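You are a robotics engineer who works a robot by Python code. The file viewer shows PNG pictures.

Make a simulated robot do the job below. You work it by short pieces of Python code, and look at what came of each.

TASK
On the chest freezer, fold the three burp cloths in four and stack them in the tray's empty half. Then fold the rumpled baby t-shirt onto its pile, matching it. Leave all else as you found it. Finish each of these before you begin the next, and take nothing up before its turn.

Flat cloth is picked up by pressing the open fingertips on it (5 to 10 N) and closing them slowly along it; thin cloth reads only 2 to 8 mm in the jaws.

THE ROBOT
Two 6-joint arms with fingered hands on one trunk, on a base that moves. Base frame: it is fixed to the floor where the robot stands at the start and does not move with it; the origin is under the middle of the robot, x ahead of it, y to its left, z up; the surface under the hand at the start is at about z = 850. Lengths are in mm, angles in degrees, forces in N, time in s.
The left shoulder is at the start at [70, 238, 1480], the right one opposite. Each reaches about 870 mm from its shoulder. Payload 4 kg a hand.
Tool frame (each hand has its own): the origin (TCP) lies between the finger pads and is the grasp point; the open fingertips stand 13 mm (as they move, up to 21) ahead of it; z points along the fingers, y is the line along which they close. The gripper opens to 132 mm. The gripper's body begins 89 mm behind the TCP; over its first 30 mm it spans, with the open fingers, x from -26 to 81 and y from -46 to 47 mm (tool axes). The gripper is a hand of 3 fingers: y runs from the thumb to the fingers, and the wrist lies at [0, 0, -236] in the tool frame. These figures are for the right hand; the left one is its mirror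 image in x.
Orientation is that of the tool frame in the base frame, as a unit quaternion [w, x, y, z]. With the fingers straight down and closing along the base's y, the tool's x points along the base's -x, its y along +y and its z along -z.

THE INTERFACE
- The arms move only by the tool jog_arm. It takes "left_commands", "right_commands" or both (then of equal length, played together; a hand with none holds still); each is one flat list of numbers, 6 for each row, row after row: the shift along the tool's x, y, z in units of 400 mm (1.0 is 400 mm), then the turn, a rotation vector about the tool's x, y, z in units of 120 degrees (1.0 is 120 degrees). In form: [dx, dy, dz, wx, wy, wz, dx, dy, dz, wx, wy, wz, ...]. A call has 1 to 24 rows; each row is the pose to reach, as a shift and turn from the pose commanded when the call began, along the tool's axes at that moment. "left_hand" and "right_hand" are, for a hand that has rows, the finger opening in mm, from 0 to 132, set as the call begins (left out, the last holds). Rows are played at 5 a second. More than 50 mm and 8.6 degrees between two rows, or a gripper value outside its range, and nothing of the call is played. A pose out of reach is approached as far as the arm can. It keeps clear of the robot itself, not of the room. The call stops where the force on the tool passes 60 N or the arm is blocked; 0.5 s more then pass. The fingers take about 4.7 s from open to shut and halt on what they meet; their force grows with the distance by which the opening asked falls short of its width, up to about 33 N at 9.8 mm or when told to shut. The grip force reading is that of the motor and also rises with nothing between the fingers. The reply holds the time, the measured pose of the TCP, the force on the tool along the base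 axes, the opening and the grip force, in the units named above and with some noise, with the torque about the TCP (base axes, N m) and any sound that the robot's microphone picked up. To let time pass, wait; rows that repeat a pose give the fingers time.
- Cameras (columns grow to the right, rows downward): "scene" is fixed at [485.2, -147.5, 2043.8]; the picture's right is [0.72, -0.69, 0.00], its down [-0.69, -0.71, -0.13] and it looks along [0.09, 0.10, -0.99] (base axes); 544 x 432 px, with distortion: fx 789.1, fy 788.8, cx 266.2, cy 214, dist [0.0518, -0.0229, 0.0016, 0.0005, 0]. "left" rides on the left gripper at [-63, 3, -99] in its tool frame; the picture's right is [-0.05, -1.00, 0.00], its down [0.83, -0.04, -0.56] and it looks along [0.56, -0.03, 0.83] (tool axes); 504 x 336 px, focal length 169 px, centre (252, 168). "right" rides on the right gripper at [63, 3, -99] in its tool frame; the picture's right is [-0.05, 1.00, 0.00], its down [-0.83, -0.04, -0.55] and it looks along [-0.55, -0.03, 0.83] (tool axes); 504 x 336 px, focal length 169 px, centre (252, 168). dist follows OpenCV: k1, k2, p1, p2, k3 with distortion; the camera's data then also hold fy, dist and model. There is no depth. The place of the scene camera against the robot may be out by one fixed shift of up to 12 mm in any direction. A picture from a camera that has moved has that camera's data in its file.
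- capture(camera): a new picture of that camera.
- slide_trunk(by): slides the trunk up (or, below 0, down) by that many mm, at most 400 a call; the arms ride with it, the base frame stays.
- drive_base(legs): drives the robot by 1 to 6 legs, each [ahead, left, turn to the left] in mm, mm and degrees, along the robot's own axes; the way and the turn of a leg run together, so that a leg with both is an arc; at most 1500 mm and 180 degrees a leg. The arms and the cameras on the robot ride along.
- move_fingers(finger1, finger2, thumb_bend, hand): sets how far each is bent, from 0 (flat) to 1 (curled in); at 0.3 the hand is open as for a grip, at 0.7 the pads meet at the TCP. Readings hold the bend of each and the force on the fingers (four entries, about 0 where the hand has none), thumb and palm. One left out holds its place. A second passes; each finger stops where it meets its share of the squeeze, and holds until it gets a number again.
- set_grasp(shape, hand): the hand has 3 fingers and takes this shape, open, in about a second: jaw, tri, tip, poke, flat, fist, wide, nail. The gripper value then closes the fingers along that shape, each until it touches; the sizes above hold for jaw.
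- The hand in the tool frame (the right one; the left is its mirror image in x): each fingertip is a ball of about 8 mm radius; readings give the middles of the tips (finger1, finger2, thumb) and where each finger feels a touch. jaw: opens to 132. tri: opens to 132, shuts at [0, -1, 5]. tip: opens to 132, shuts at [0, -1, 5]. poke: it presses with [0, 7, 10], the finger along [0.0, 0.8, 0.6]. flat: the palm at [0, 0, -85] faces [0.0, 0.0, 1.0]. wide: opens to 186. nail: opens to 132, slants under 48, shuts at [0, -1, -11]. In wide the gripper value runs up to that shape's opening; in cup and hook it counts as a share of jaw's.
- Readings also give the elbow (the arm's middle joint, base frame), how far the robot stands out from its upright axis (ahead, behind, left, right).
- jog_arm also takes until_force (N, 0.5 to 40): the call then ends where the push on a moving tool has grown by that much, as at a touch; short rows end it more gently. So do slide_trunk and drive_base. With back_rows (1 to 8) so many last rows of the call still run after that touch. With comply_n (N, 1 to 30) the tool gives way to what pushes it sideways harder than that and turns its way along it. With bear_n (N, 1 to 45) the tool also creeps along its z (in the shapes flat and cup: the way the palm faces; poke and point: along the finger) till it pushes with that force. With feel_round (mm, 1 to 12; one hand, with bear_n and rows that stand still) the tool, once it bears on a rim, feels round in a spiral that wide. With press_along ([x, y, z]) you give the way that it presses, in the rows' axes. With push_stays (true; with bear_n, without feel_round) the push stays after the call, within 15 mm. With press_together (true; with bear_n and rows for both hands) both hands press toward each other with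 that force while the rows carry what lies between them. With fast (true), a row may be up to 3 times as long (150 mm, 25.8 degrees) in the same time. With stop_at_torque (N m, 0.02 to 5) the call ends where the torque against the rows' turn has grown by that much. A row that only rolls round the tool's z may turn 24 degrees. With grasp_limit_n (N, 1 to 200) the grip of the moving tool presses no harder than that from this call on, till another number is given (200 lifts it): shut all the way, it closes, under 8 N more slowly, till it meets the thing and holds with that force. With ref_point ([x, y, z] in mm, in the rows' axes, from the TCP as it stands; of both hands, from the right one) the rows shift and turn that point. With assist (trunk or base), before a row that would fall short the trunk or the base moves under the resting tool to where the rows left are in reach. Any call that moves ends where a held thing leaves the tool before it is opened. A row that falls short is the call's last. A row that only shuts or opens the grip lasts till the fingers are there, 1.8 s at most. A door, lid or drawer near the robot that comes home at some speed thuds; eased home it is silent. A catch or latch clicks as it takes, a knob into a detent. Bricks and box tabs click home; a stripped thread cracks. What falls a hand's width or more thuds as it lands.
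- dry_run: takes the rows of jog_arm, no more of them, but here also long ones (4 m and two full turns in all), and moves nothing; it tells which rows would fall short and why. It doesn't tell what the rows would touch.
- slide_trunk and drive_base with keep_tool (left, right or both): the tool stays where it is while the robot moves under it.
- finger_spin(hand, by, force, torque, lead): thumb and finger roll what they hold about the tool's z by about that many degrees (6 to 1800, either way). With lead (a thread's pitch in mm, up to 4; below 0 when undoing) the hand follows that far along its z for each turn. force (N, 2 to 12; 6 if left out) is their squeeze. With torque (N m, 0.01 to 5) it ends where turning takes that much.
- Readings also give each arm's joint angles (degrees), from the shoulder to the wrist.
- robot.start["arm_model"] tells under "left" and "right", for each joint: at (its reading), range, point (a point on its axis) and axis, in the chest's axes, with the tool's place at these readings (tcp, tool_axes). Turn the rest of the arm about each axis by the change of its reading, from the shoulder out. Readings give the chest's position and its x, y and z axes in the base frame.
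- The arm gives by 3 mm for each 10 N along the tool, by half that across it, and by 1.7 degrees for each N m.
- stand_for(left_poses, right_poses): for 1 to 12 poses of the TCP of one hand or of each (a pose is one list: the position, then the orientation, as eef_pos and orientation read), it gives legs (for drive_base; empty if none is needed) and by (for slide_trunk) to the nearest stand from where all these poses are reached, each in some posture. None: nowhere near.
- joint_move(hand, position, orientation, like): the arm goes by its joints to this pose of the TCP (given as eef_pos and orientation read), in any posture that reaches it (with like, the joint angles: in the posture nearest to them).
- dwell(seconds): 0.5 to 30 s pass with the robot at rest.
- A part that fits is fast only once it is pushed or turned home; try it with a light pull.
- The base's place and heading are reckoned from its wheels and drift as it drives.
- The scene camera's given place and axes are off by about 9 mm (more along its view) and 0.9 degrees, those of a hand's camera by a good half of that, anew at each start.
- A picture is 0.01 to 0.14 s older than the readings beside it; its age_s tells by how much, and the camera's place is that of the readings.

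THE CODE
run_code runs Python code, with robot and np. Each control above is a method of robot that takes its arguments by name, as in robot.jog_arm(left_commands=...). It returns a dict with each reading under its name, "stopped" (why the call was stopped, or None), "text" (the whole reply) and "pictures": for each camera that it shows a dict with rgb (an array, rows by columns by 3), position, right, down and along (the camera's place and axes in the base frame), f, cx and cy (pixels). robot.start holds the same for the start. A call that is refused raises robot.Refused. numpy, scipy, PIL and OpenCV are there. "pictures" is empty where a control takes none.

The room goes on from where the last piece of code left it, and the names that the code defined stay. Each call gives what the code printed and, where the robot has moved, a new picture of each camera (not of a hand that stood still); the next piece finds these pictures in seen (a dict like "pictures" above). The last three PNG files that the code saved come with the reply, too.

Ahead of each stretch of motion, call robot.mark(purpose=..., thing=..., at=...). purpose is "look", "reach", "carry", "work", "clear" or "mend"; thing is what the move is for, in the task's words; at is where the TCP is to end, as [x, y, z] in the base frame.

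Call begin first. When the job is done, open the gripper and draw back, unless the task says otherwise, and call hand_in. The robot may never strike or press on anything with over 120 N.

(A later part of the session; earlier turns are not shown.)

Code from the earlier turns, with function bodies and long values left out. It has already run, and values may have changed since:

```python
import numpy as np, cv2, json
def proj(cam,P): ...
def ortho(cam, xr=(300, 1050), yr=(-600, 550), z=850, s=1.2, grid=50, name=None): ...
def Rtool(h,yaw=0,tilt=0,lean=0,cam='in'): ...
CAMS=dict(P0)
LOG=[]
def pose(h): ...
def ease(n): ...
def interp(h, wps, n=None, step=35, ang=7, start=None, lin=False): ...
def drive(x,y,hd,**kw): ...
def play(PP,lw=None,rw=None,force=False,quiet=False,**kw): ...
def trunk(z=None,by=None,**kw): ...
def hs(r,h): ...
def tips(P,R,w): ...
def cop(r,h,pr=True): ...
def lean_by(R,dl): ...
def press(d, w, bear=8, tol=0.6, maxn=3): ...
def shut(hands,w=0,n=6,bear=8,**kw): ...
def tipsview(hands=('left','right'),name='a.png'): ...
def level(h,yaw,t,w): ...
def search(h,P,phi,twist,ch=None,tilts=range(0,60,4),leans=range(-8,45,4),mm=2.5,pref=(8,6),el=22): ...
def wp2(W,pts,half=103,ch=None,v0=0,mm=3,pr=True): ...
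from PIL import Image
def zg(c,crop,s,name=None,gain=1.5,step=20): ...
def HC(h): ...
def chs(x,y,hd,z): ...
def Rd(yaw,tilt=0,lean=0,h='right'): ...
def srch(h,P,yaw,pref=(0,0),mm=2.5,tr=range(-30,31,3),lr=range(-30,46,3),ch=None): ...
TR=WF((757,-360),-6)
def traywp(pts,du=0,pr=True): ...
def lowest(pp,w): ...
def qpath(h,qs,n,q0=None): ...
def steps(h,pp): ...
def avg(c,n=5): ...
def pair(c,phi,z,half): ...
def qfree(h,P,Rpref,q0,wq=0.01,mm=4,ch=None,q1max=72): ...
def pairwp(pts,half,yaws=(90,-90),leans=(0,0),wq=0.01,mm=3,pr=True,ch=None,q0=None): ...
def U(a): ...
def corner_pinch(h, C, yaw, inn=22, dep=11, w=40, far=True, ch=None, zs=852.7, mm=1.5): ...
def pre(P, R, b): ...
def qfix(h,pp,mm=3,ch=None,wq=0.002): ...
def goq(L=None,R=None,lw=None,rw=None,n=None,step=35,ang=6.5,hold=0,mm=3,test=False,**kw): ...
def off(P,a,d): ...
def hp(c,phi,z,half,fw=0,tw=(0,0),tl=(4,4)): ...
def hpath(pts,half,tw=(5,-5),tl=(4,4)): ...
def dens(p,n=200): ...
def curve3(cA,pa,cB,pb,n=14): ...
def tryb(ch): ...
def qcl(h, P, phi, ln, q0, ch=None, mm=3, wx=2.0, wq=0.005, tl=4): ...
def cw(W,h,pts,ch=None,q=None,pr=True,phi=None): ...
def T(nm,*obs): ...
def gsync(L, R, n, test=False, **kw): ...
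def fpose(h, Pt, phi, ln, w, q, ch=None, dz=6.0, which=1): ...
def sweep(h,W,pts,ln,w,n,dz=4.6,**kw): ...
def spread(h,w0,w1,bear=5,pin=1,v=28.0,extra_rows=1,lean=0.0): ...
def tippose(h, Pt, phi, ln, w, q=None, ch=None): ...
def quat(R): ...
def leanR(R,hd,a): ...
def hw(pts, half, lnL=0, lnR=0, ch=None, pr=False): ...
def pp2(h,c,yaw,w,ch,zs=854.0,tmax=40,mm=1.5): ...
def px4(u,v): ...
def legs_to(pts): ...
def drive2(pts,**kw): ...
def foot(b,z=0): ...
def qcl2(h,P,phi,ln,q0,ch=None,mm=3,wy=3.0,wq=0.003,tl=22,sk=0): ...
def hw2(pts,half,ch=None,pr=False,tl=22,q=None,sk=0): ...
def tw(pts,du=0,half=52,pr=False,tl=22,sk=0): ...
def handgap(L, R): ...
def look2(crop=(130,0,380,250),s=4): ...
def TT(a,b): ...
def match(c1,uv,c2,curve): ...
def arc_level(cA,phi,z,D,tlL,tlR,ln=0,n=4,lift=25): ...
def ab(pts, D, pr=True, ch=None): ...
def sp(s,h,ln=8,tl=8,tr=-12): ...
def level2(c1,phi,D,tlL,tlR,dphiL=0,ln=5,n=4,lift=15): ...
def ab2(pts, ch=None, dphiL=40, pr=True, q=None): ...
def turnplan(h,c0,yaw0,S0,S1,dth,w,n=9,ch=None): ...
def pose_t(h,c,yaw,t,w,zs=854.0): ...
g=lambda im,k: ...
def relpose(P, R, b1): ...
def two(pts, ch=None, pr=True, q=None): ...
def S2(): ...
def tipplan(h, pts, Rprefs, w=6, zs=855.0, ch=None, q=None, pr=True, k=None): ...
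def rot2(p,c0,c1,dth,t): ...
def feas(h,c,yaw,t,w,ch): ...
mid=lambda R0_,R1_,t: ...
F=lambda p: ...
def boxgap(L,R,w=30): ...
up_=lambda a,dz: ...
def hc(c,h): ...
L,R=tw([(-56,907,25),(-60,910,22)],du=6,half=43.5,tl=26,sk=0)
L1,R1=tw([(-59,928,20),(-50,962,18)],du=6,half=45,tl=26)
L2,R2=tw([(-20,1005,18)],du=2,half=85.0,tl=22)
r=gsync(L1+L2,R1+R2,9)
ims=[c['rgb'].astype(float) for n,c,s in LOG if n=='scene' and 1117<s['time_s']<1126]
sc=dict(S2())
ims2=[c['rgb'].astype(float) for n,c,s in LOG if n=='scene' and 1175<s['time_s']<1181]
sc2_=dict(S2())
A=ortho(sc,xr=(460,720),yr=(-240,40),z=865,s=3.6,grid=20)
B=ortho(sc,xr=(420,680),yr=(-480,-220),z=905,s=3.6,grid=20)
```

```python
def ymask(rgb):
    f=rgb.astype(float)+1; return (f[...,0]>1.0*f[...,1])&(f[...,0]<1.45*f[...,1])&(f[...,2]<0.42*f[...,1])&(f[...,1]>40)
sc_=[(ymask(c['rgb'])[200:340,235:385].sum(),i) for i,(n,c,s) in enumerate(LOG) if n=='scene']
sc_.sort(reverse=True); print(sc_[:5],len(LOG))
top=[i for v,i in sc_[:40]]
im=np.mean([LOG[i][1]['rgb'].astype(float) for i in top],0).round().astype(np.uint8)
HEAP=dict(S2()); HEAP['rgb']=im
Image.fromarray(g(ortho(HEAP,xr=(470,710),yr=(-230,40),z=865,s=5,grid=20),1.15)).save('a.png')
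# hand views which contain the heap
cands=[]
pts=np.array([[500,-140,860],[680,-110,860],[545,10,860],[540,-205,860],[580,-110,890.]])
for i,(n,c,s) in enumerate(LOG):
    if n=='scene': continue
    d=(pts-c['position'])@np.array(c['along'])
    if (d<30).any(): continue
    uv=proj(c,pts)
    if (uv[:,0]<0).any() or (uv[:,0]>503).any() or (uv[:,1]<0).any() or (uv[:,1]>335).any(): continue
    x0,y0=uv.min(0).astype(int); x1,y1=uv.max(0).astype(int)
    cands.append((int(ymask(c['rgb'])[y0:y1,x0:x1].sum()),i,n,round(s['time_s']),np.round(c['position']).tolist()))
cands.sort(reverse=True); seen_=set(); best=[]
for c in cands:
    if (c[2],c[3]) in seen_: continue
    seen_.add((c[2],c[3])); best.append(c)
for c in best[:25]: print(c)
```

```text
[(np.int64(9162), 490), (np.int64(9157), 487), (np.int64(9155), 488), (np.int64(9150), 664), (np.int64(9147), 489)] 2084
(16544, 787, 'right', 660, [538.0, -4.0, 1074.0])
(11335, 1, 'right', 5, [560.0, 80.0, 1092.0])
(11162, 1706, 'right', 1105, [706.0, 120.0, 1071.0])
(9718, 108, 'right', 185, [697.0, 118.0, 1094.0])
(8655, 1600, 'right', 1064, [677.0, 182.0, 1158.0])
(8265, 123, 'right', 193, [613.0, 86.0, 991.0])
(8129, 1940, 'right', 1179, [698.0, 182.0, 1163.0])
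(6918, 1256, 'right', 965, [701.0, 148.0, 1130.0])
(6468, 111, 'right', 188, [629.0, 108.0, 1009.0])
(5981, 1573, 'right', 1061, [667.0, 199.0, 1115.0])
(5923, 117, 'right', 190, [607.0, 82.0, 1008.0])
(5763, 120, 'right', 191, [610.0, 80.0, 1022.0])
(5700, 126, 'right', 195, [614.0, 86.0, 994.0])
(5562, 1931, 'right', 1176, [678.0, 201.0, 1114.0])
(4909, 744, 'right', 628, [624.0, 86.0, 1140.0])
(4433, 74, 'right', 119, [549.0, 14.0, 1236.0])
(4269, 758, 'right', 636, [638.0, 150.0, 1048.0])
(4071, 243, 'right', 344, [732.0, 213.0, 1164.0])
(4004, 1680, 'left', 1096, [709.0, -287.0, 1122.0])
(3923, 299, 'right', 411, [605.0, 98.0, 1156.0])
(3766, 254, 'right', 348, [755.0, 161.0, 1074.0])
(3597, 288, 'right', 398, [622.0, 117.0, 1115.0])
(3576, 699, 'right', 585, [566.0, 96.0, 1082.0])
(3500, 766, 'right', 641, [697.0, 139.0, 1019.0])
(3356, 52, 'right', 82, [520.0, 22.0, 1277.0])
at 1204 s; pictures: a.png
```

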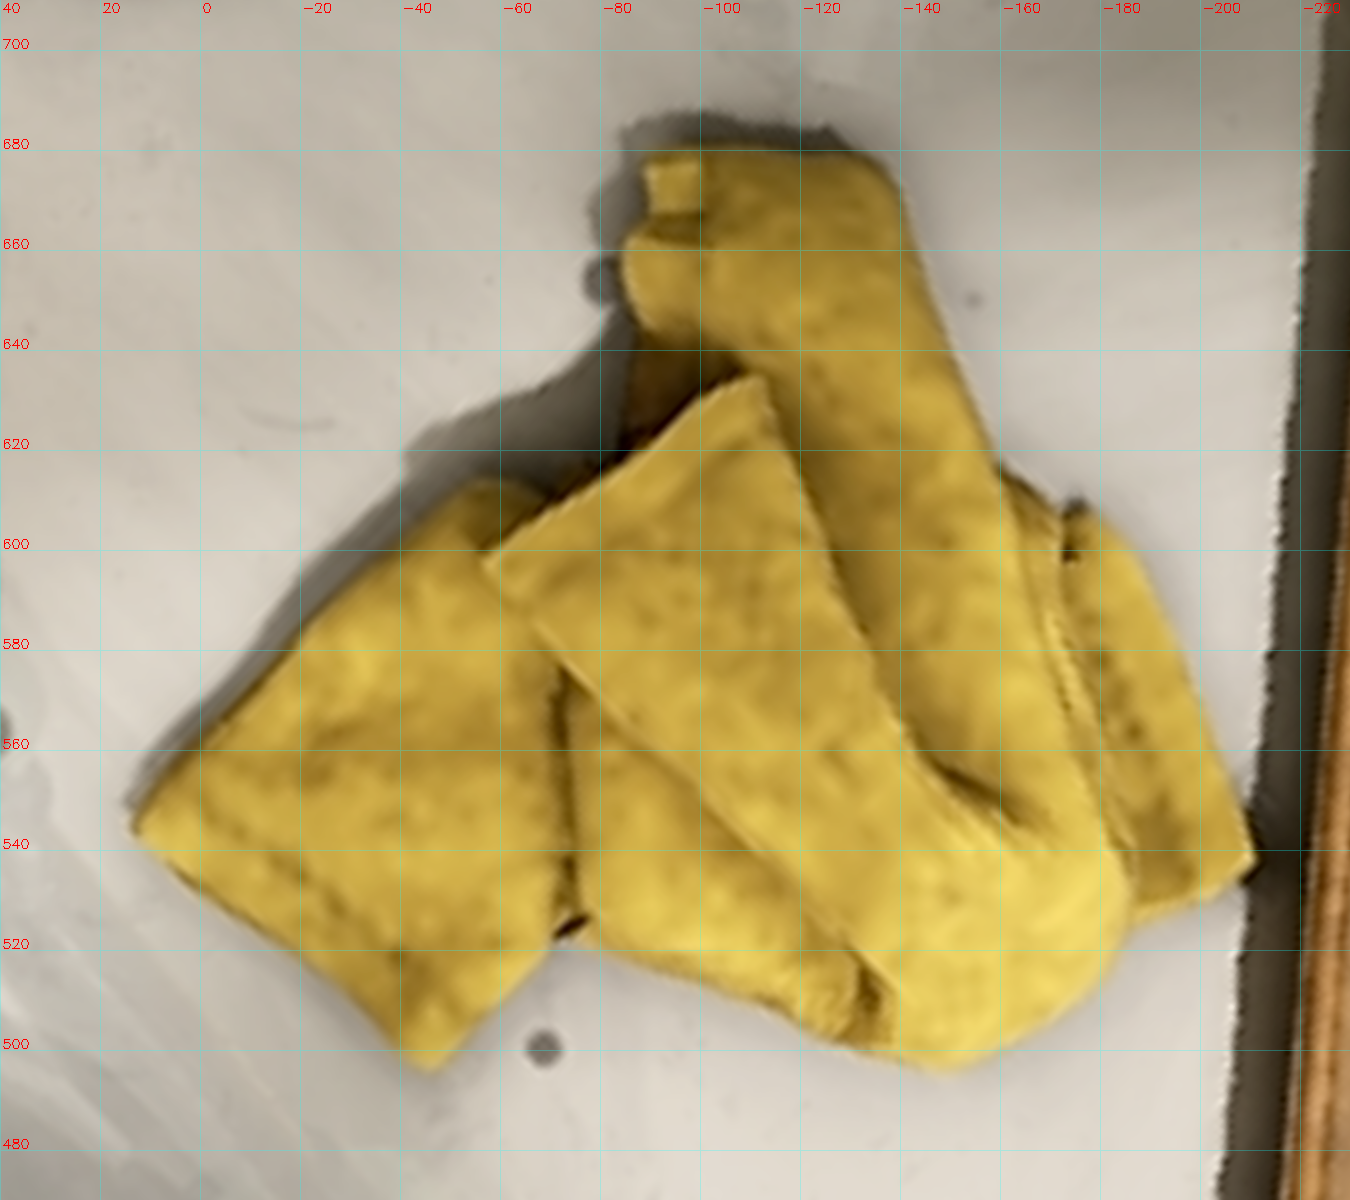

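```python
def lavg(i):
    n,c,s=LOG[i]; L_=[cc['rgb'].astype(float) for nn,cc,ss in LOG[max(0,i-20):i+20] if nn==n and abs(ss['time_s']-s['time_s'])<0.05 and np.linalg.norm(np.array(cc['position'])-c['position'])<2]
    c=dict(c); c['rgb']=np.mean(L_,0).round().astype(np.uint8); return hc(c,n)
def vlook(c,tgt,fov=300,size=900,up=(1,0,0),gam=1.5):
    # virtual pinhole view aimed at tgt; fov = width in mm at the target
    p=np.array(c['position'],float); a=np.array(tgt,float)-p; d=np.linalg.norm(a); a/=d
    rt=np.cross(a,up); rt/=np.linalg.norm(rt); dn=np.cross(a,rt)
    t=(np.arange(size)-size/2)*fov/size
    P=np.array(tgt)+t[None,:,None]*rt+t[:,None,None]*dn
    uv=proj(c,P).astype(np.float32)
    return g(cv2.remap(c['rgb'],uv[...,0],uv[...,1],cv2.INTER_CUBIC),gam)
V=[vlook(lavg(i),(580,-105,870),280,660) for i in (787,1,1706,108,1940,1680)]
Image.fromarray(np.vstack([np.hstack(V[:3]),np.hstack(V[3:])])).save('a.png')
```

```text
at 1204 s; pictures: a.png
```

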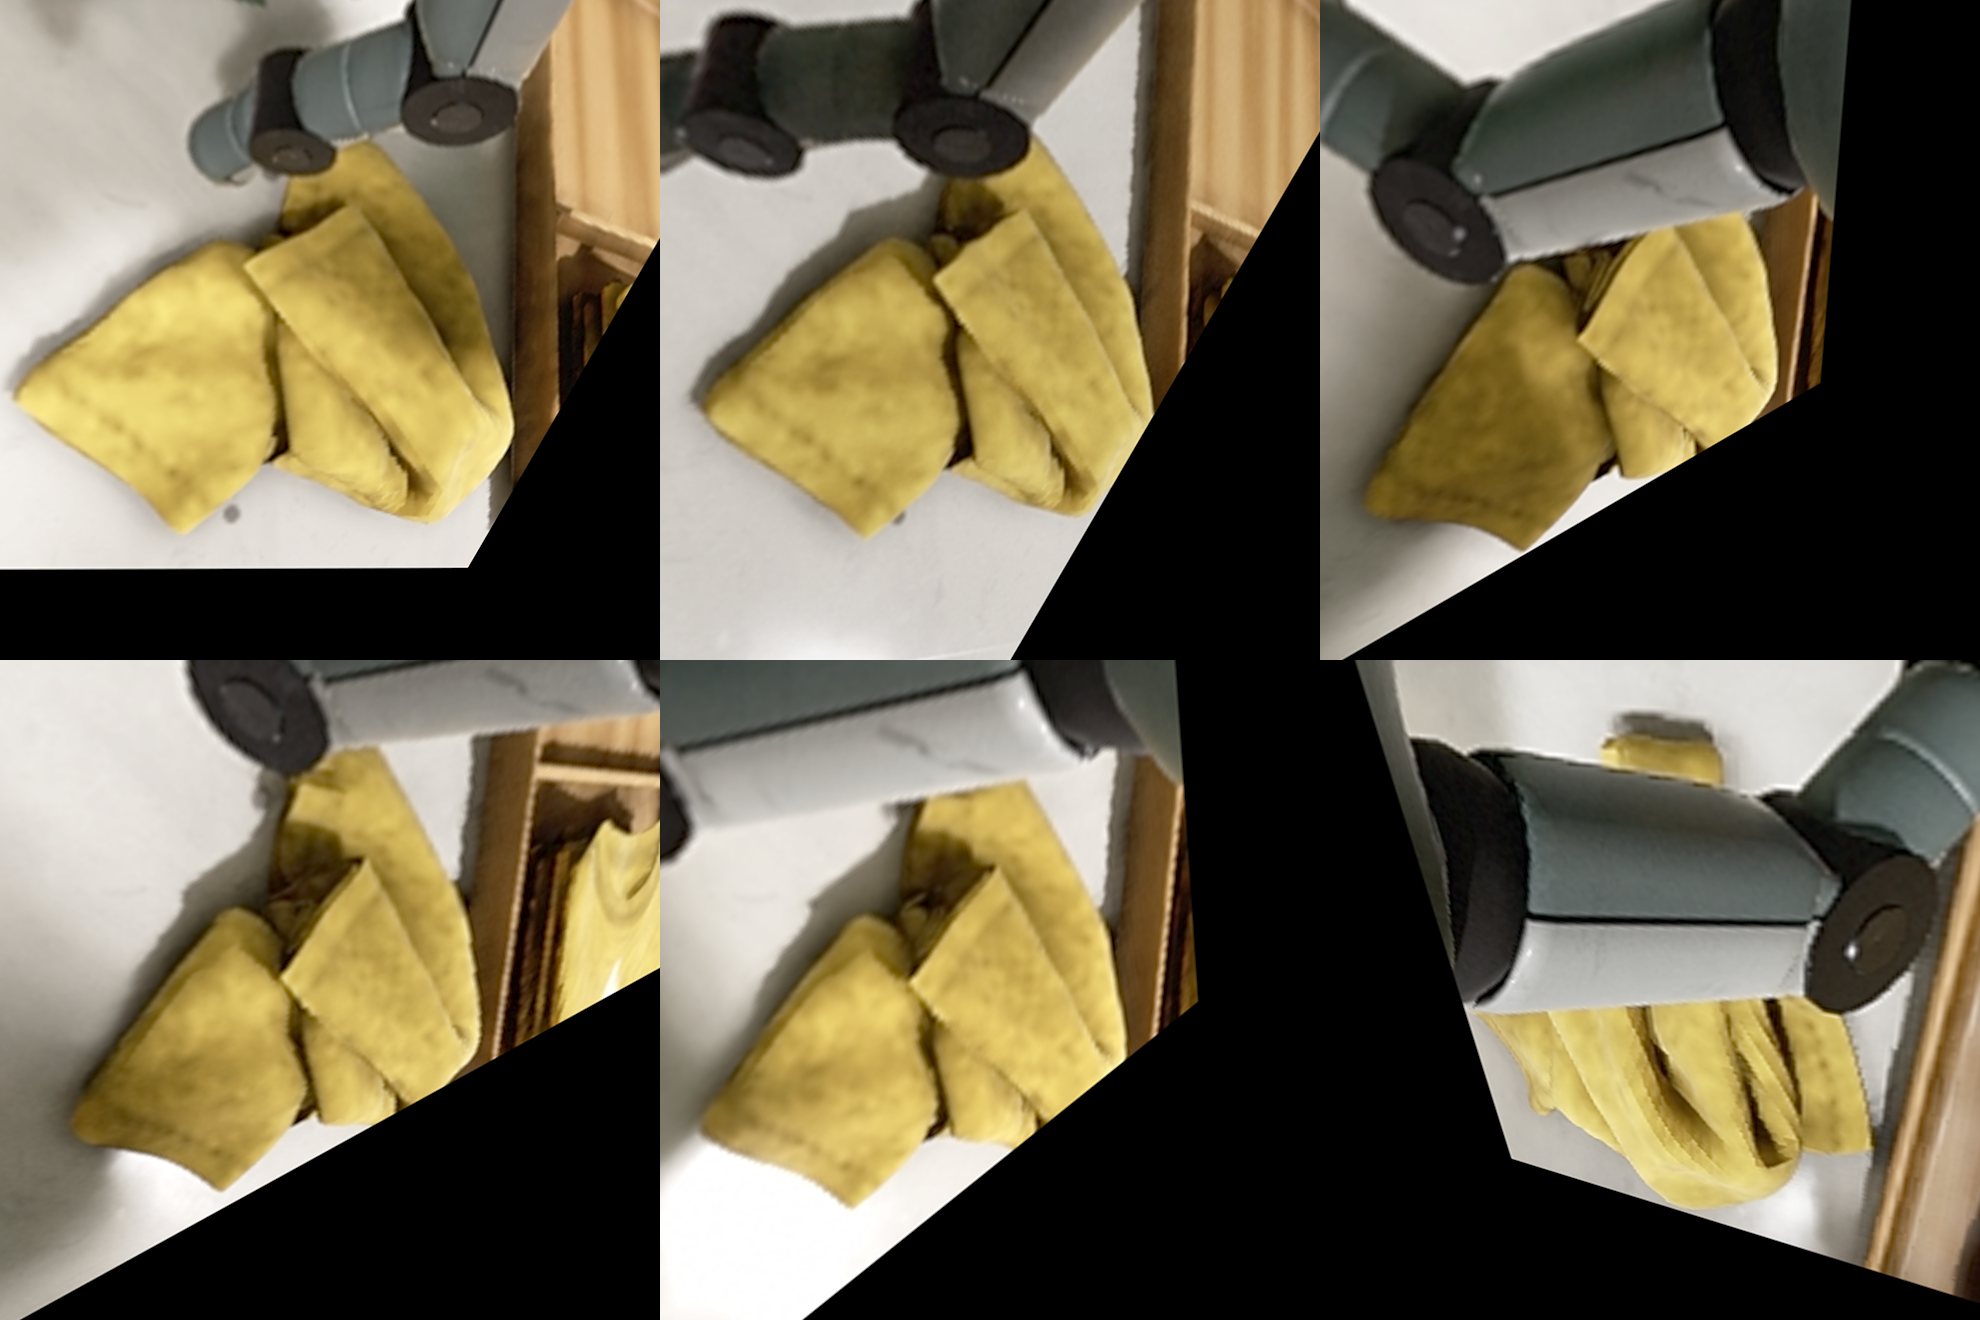

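```python
b1=(70,-45,0); ch=chs(*b1,1380)
q0L=np.array([20,-5,0,85,20,-90,0.]); q0R=q0L.copy()
Lp=tipplan('left',[(562,-22),(585,60),(610,150)],[Rtool('left',0,40,18),Rtool('left',0,25,18),Rtool('left',0,10,18)],w=30,zs=858,ch=ch,q=q0L,k=2)
Rp=tipplan('right',[(574,-186),(600,-140)],[Rtool('right',0,10,18),Rtool('right',0,20,18)],w=30,zs=857,ch=ch,q=q0R,k=2)
print(handgap(Lp[0],Rp[0]))
# heights on the heap
c787=lavg(787); c1706=lavg(1706)
Image.fromarray(np.hstack([g(ortho(c,xr=(470,710),yr=(-230,40),z=858,s=3.5,grid=20),1.3) for c in (HEAP,HC('left'))])).save('a.png')
```

```text
l [584. -19. 876.] 2 [ 5.5 21.8  0. ] [9, -6, 0, 80, 42, -76, -14] 7 [ 0.21 -0.73 -0.66]
l [606.  62. 877.] 2 [ 8.8 18.3  0. ] [9, -5, 0, 88, 20, -80, -4] 0 [ 0.28 -0.42 -0.86]
l [631. 151. 877.] 2 [11.5 15.4  0. ] [13, 0, 0, 87, 10, -82, -1] 0 [ 0.3  -0.17 -0.94]
r [ 595. -187.  876.] 2 [16.3 10.4  0. ] [7, -6, 0, 93, 10, -83, -2] 5 [ 0.29  0.26 -0.92]
r [ 621. -142.  875.] 2 [17.8  8.1  0. ] [13, -6, 0, 83, 20, -80, -5] 6 [ 0.26  0.43 -0.86]
123.09390878630002
at 1204 s; pictures: a.png
```

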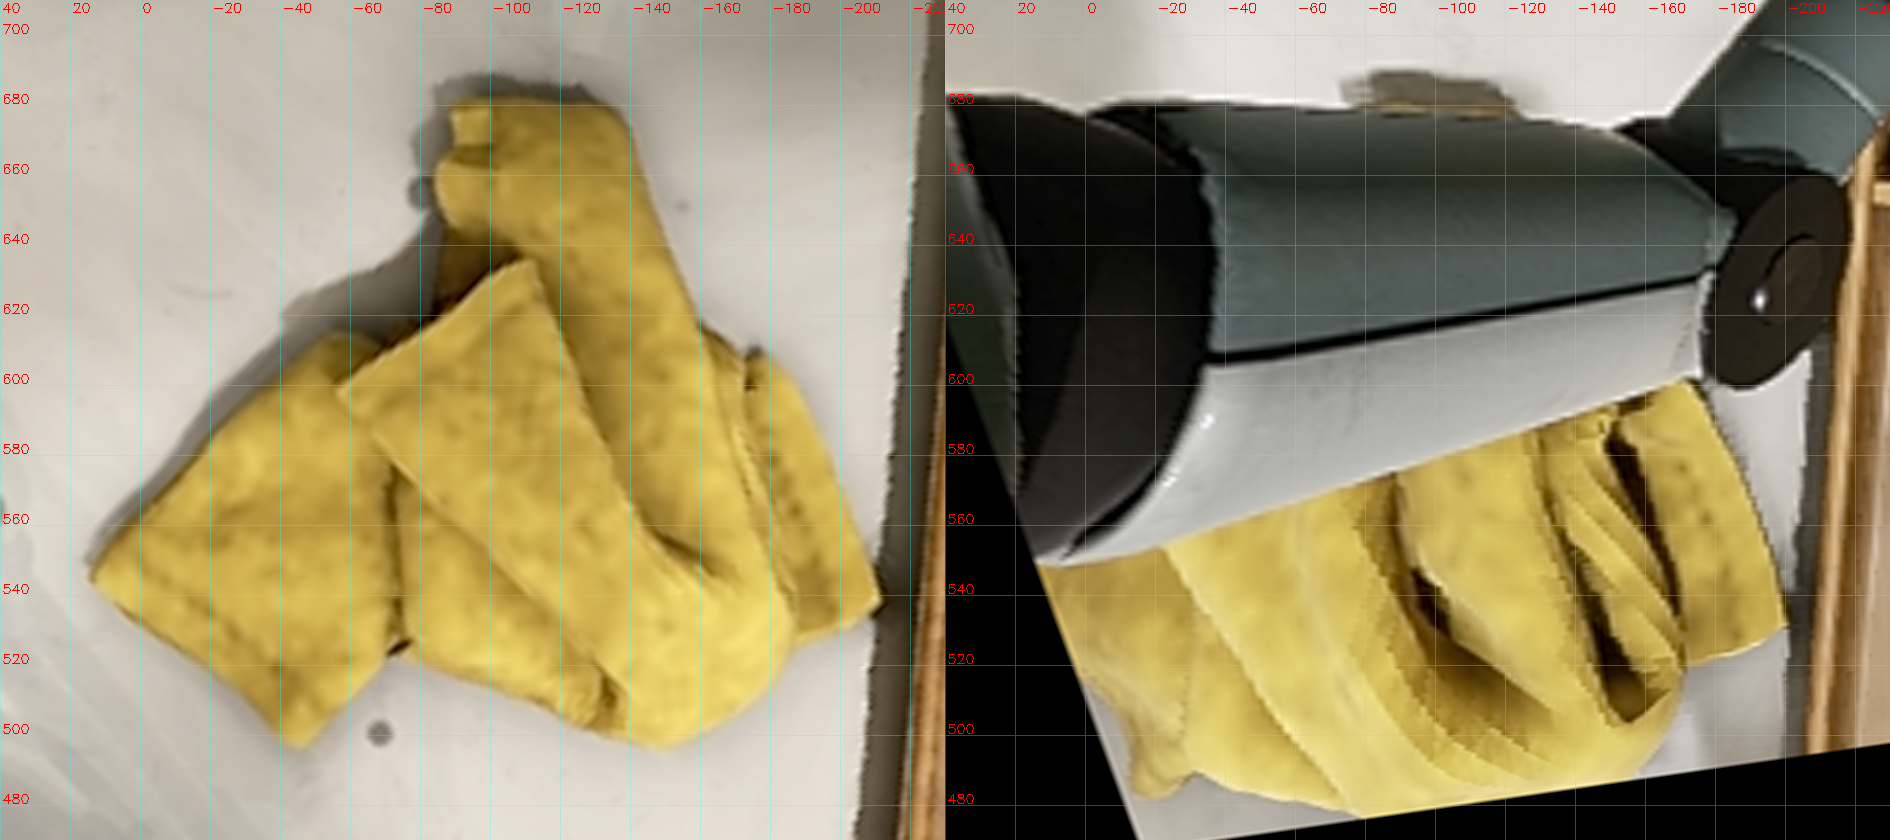

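```python
robot.mark(purpose='reach',thing='baby t-shirt: its sleeves',at=[584.,-19.,876.])
A=relpose(Lp[0][0]+[0,25,50],Lp[0][1],b1); B_=relpose(Rp[0][0]+[0,-5,62],Rp[0][1],b1)
# 30 mm lower now: the trunk rises afterwards
A=(A[0]+[0,0,20],A[1]); B_=(B_[0]+[0,0,10],B_[1])
pp=goq([A],[B_],test=True); print([round(handgap(a,b)) for a,b in zip(pp['left'],pp['right'])],lowest(pp['left'],30),lowest(pp['right'],30))
r=play(pp); trunk(1380); r=drive(*b1)
avg('left',4); avg('right',4); avg('scene',4)
Image.fromarray(np.hstack([g(ortho(c,xr=(470,710),yr=(-240,40),z=858,s=2.3,grid=20),1.3) for c in (HC('left'),S2(),HC('right'))])).save('a.png')
```

```text
[93, 105, 119, 133, 145, 150] 928.0000486829495 929.0000628214701
NOTE ["left joints allow a turn about the tool's z of: [170.0, -170.0]", "right joints allow a turn about the tool's z of: [170.0, -170.0]"]
t 1206.3 stopped None
  left [569.8, -280.4, 946.3] F [0.4, 0.1, 0.3] w 29.6 gf 0.1 q [9.4, -2.9, 0.0, 97.8, 43.6, -89.9, -1.2]
  right [560.6, -478.1, 947.2] F [-0.2, 0.2, -0.9] w 31.0 gf 0.0 q [11.1, -6.1, 0.0, 107.3, 9.7, -100.4, 1.0]
chest [56.6, -278.4, 1379.6] None
t 1209.8 stopped None
  left [582.7, 1.1, 977.1] F [0.4, 0.5, 0.8] w 29.6 gf 0.1 q [9.4, -2.9, 0.0, 97.8, 43.7, -89.9, -1.2]
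  right [593.5, -196.9, 978.7] F [0.0, 0.2, -1.0] w 31.0 gf 0.0 q [11.0, -6.1, 0.0, 107.5, 9.7, -100.6, 1.1]
[64.3, -48.4, 0.1] [72.3, -50.6, 1379.6]
at 1210 s; pictures: scene, right, left, a.png
```

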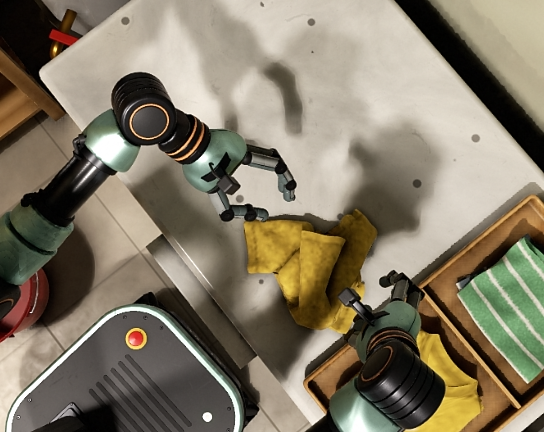

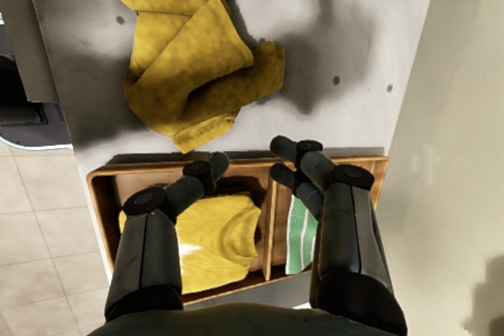

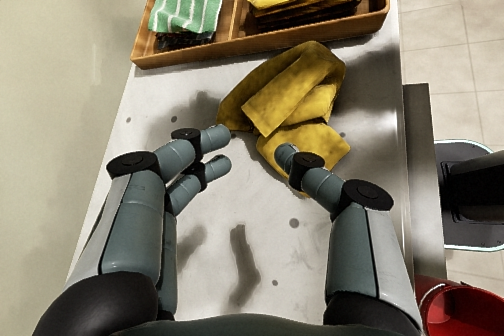

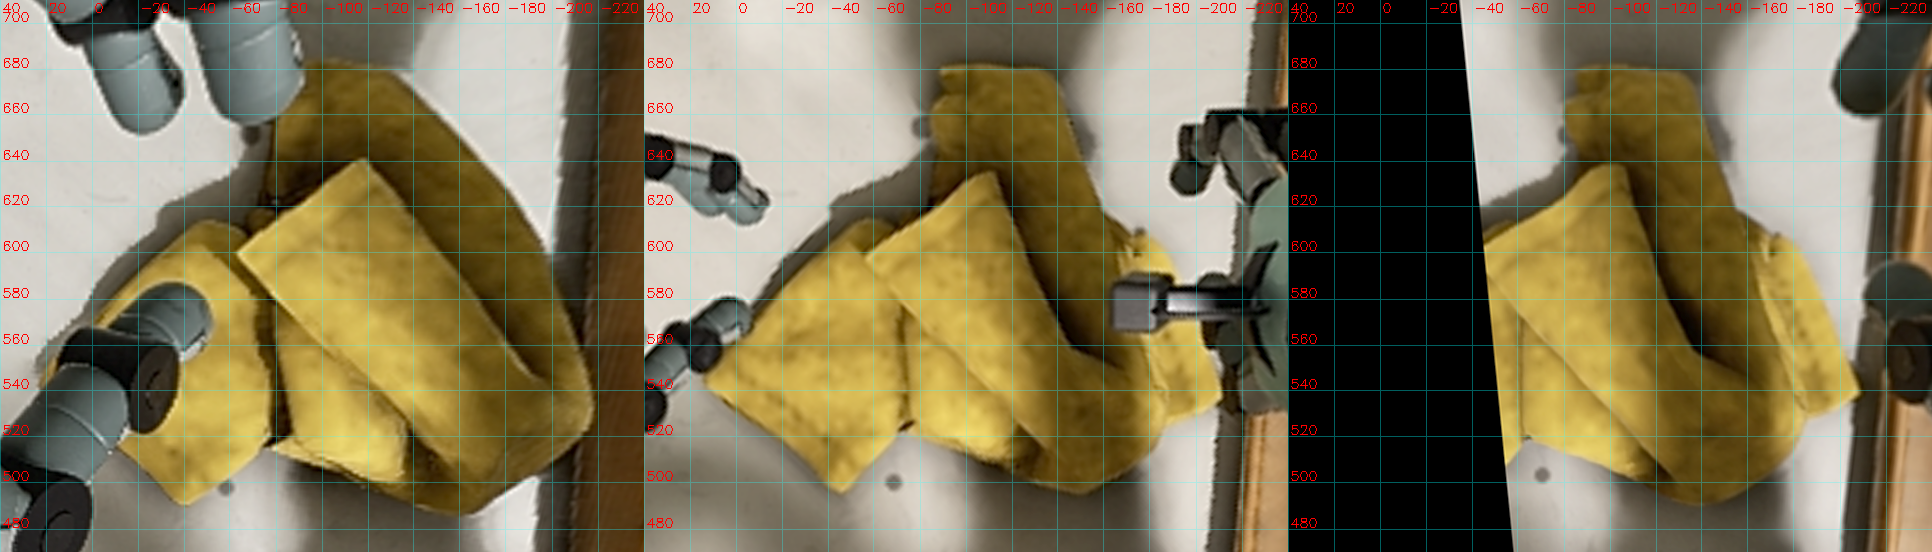

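```python
avg('left',8); PILE_SIDE=HC('left'); Image.fromarray(vlook(PILE_SIDE,(640,-300,885),460,1400,up=(0,0,1),gam=1.8)[350:1050]).save('b.png')
tt=np.r_[0,ease(10)]
Lp=tipplan('left',[np.array([560,-22])+t*np.array([35,115]) for t in tt],[Rtool('left',0,44-24*t,20) for t in tt],w=30,zs=855,k=2,pr=False)
Rp=tipplan('right',[np.array([574,-183])+t*np.array([18,8]) for t in tt],[Rtool('right',0,12,18) for t in tt],w=30,zs=855,k=2,pr=False)
print([(tips(p,r_,30)[:,2]-863).round().tolist() for p,r_ in Lp[::5]])
r=goq(L=[up_(Lp[0],14)],R=[up_(Rp[0],14)],quiet=True,step=22)
r=play({'left':interp('left',[Lp[0]],3)+[Lp[0]]*2,'right':interp('right',[Rp[0]],3)+[Rp[0]]*2},quiet=True,bear_n=4.5)
hs(r,'left'); hs(r,'right'); print(tips(*pose('left'),30)[2],tips(*pose('right'),30)[2])
robot.mark(purpose='work',thing='baby t-shirt: spread it',at=[float(x) for x in Lp[-1][0]])
r=play({'left':Lp[1:],'right':Rp[1:]},bear_n=4.5)
hs(r,'left'); hs(r,'right')
avg('scene',4); Image.fromarray(g(ortho(S2(),xr=(450,750),yr=(-240,200),z=860,s=3.4,grid=20),1.2)).save('a.png')
```

```text
[[7.0, 23.0, 0.0], [9.0, 21.0, 0.0], [11.0, 19.0, 0.0]]
left [582.6, -22.2, 872.3] F [0.4, -0.5, 5.0] w 29.3 gf 0.0 ff [0.1, 0.1, 0.0, 0.0, 0.1, 0.0] tips [[-11.8, 22.4, 5.2], [12.1, 22.9, 5.1], [-0.7, -22.7, 3.2]] touch None
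right [596.1, -182.1, 872.4] F [-0.5, -0.2, 6.7] w 29.8 gf 0.1 ff [0.0, 0.1, 0.0, 0.1, 0.0, 0.0] tips [[12.9, 23.3, 5.6], [-11.6, 22.5, 5.3], [0.0, -21.8, 4.1]] touch None
[561.52274152 -25.17563159 861.53176934] [ 574.90017304 -180.91368441  861.52709826]
NOTE ["left joints allow a turn about the tool's z of: [160.0, -170.0]", "right joints allow a turn about the tool's z of: [170.0, -170.0]"]
t 1216.2 stopped None
  left [622.0, 78.9, 872.8] F [0.1, -7.4, 19.6] w 29.3 gf 0.0 q [10.7, -3.7, 0.0, 86.3, 17.6, -77.3, -4.0]
  right [612.1, -178.7, 874.1] F [-0.7, 0.2, 1.3] w 29.6 gf 0.0 q [11.0, -5.7, 0.0, 87.4, 12.8, -81.6, -2.8]
left [622.0, 78.9, 872.8] F [0.1, -7.4, 19.6] w 29.3 gf 0.0 ff [0.1, 0.1, 0.1, 0.0, 18.7, 0.1] tips [[-11.8, 22.4, 5.2], [12.1, 22.9, 5.1], [-0.7, -22.7, 3.2]] touch [None, None, [5.1, -25.0, 14.3]]
right [612.1, -178.7, 874.1] F [-0.7, 0.2, 1.3] w 29.6 gf 0.0 ff [0.0, 0.0, 0.0, 0.0, 0.0, 0.1] tips [[12.9, 23.3, 5.6], [-11.6, 22.5, 5.3], [0.8, -23.7, 4.9]] touch None
at 1216 s; pictures: scene, right, left, b.png, a.png
```

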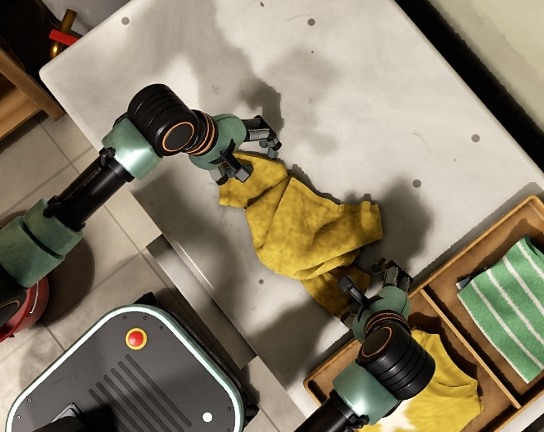

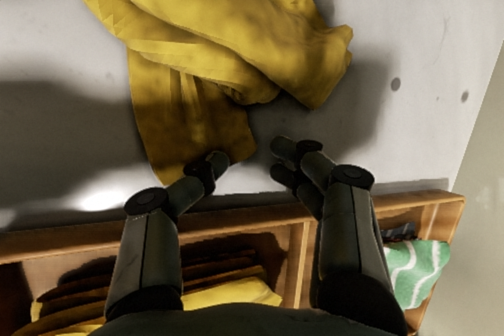

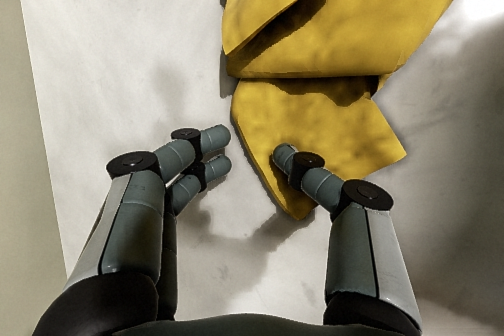

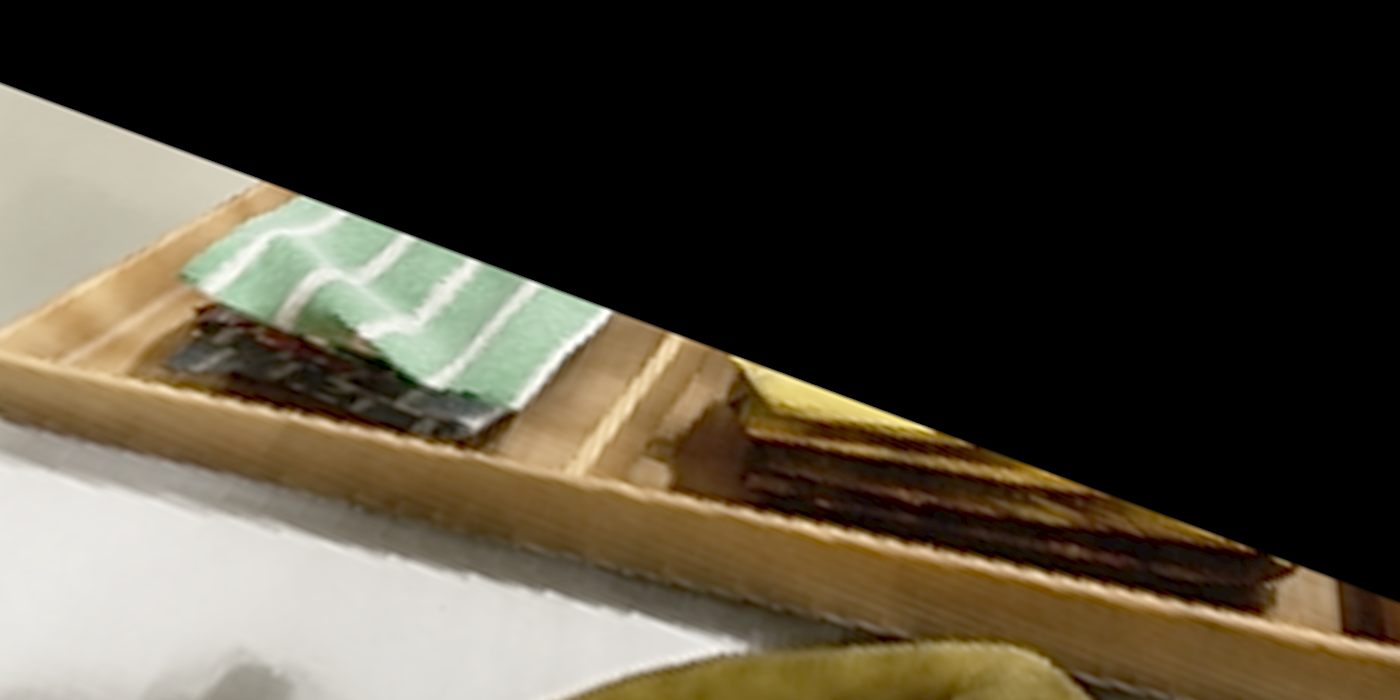

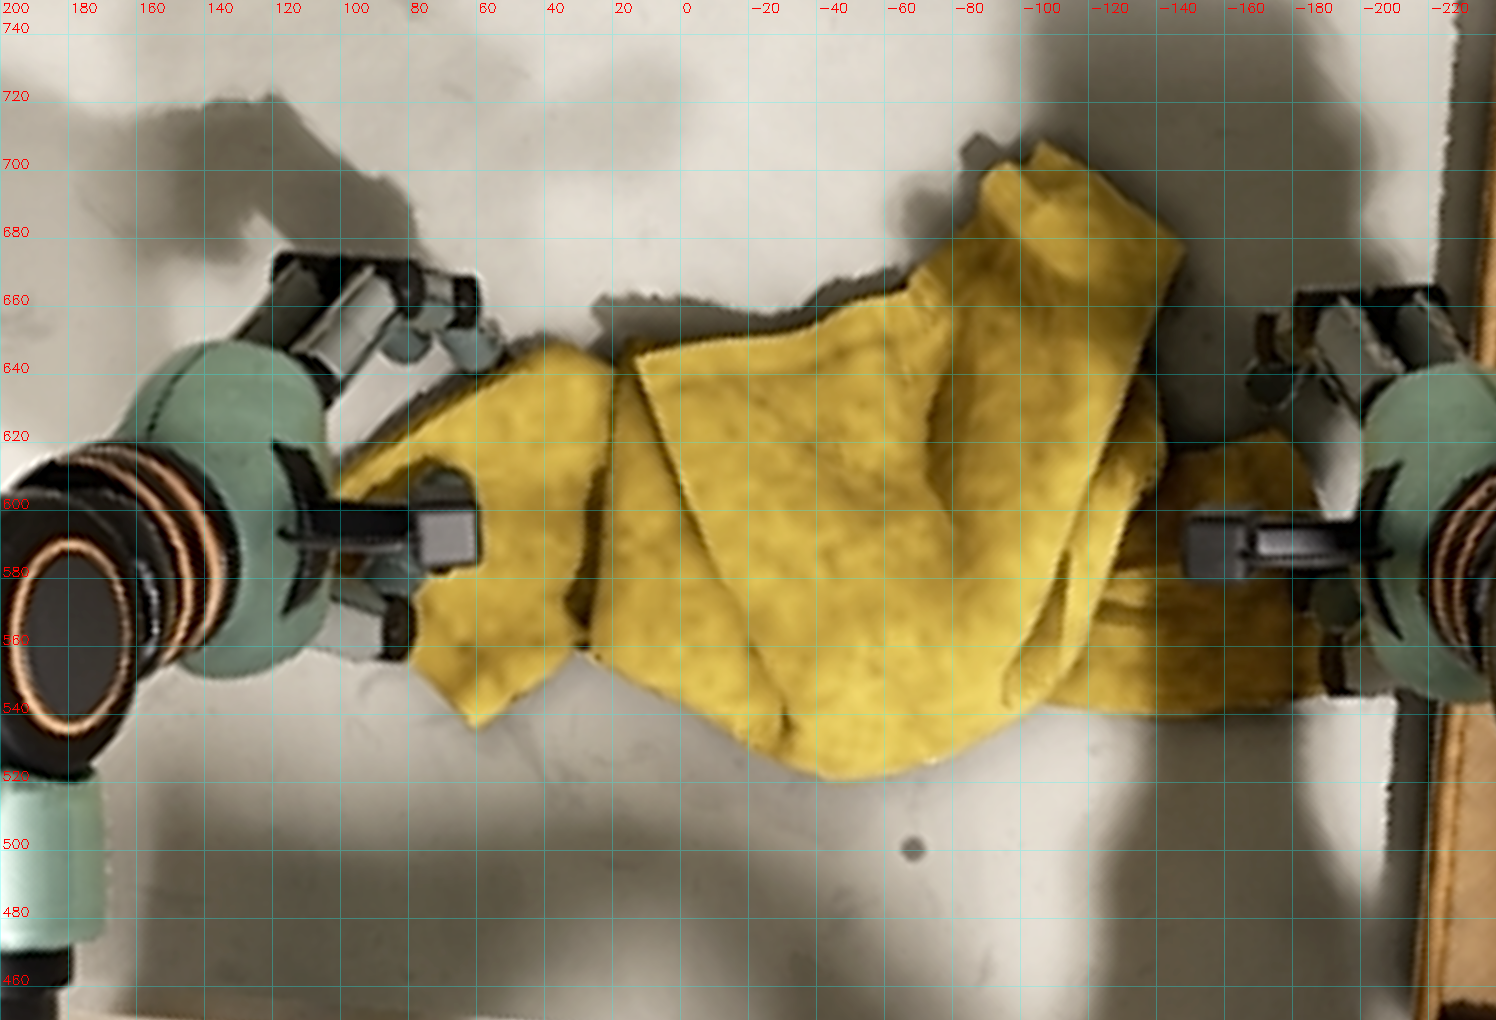

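```python
tl0=tips(*pose('left'),30)[2]; tr0=tips(*pose('right'),30)[2]; print(tl0,tr0)
tt=ease(10)
Lp=tipplan('left',[tl0[:2]+t*np.array([22,105]) for t in tt],[Rtool('left',0,20-12*t,20) for t in tt],w=30,zs=tl0[2]-8+3,k=2,pr=False)
Rp=tipplan('right',[tr0[:2]+t*np.array([22,45]) for t in tt],[Rtool('right',0,15+5*t,18) for t in tt],w=30,zs=tr0[2]-8-1,k=2,pr=False)
r=play({'left':Lp,'right':Rp},bear_n=4.5)
hs(r,'left'); hs(r,'right')
avg('scene',4); avg('left',4); avg('right',4); Image.fromarray(g(ortho(S2(),xr=(470,770),yr=(-200,260),z=860,s=3.4,grid=20),1.2)).save('a.png')
Image.fromarray(np.hstack([zg(CAMS[h],(90,0,410,240),3,None,1.5) for h in('left','right')])).save('b.png')
```

```text
[601.31484001  77.18671414 861.04207468] [ 590.8060849  -177.51231346  863.41269069]
NOTE ["left joints allow a turn about the tool's z of: [170.0, -170.0]", "right joints allow a turn about the tool's z of: [170.0, -160.0]"]
t 1218.8 stopped None
  left [641.2, 188.1, 872.9] F [0.0, -2.0, 7.5] w 29.6 gf 0.1 q [13.8, 4.6, 0.0, 84.8, 12.1, -79.0, -2.4]
  right [634.3, -132.9, 873.0] F [0.3, 0.7, 0.4] w 30.8 gf 0.0 q [16.3, -6.0, 0.0, 77.5, 22.5, -78.5, -5.5]
left [641.2, 188.1, 872.9] F [0.0, -2.0, 7.5] w 29.6 gf 0.1 ff [0.0, 0.0, 0.0, 0.0, 1.2, 0.1] tips [[-11.8, 22.4, 5.2], [12.1, 22.9, 5.1], [-0.1, -23.7, 4.1]] touch [None, None, [5.4, -26.6, 14.7]]
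right [634.3, -132.9, 873.0] F [0.3, 0.7, 0.4] w 30.8 gf 0.0 ff [0.0, 0.0, 0.1, 0.0, 0.0, 0.0] tips [[12.9, 23.3, 5.6], [-11.6, 22.5, 5.3], [-0.4, -24.0, 4.3]] touch None
at 1219 s; pictures: scene, right, left, a.png, b.png
```

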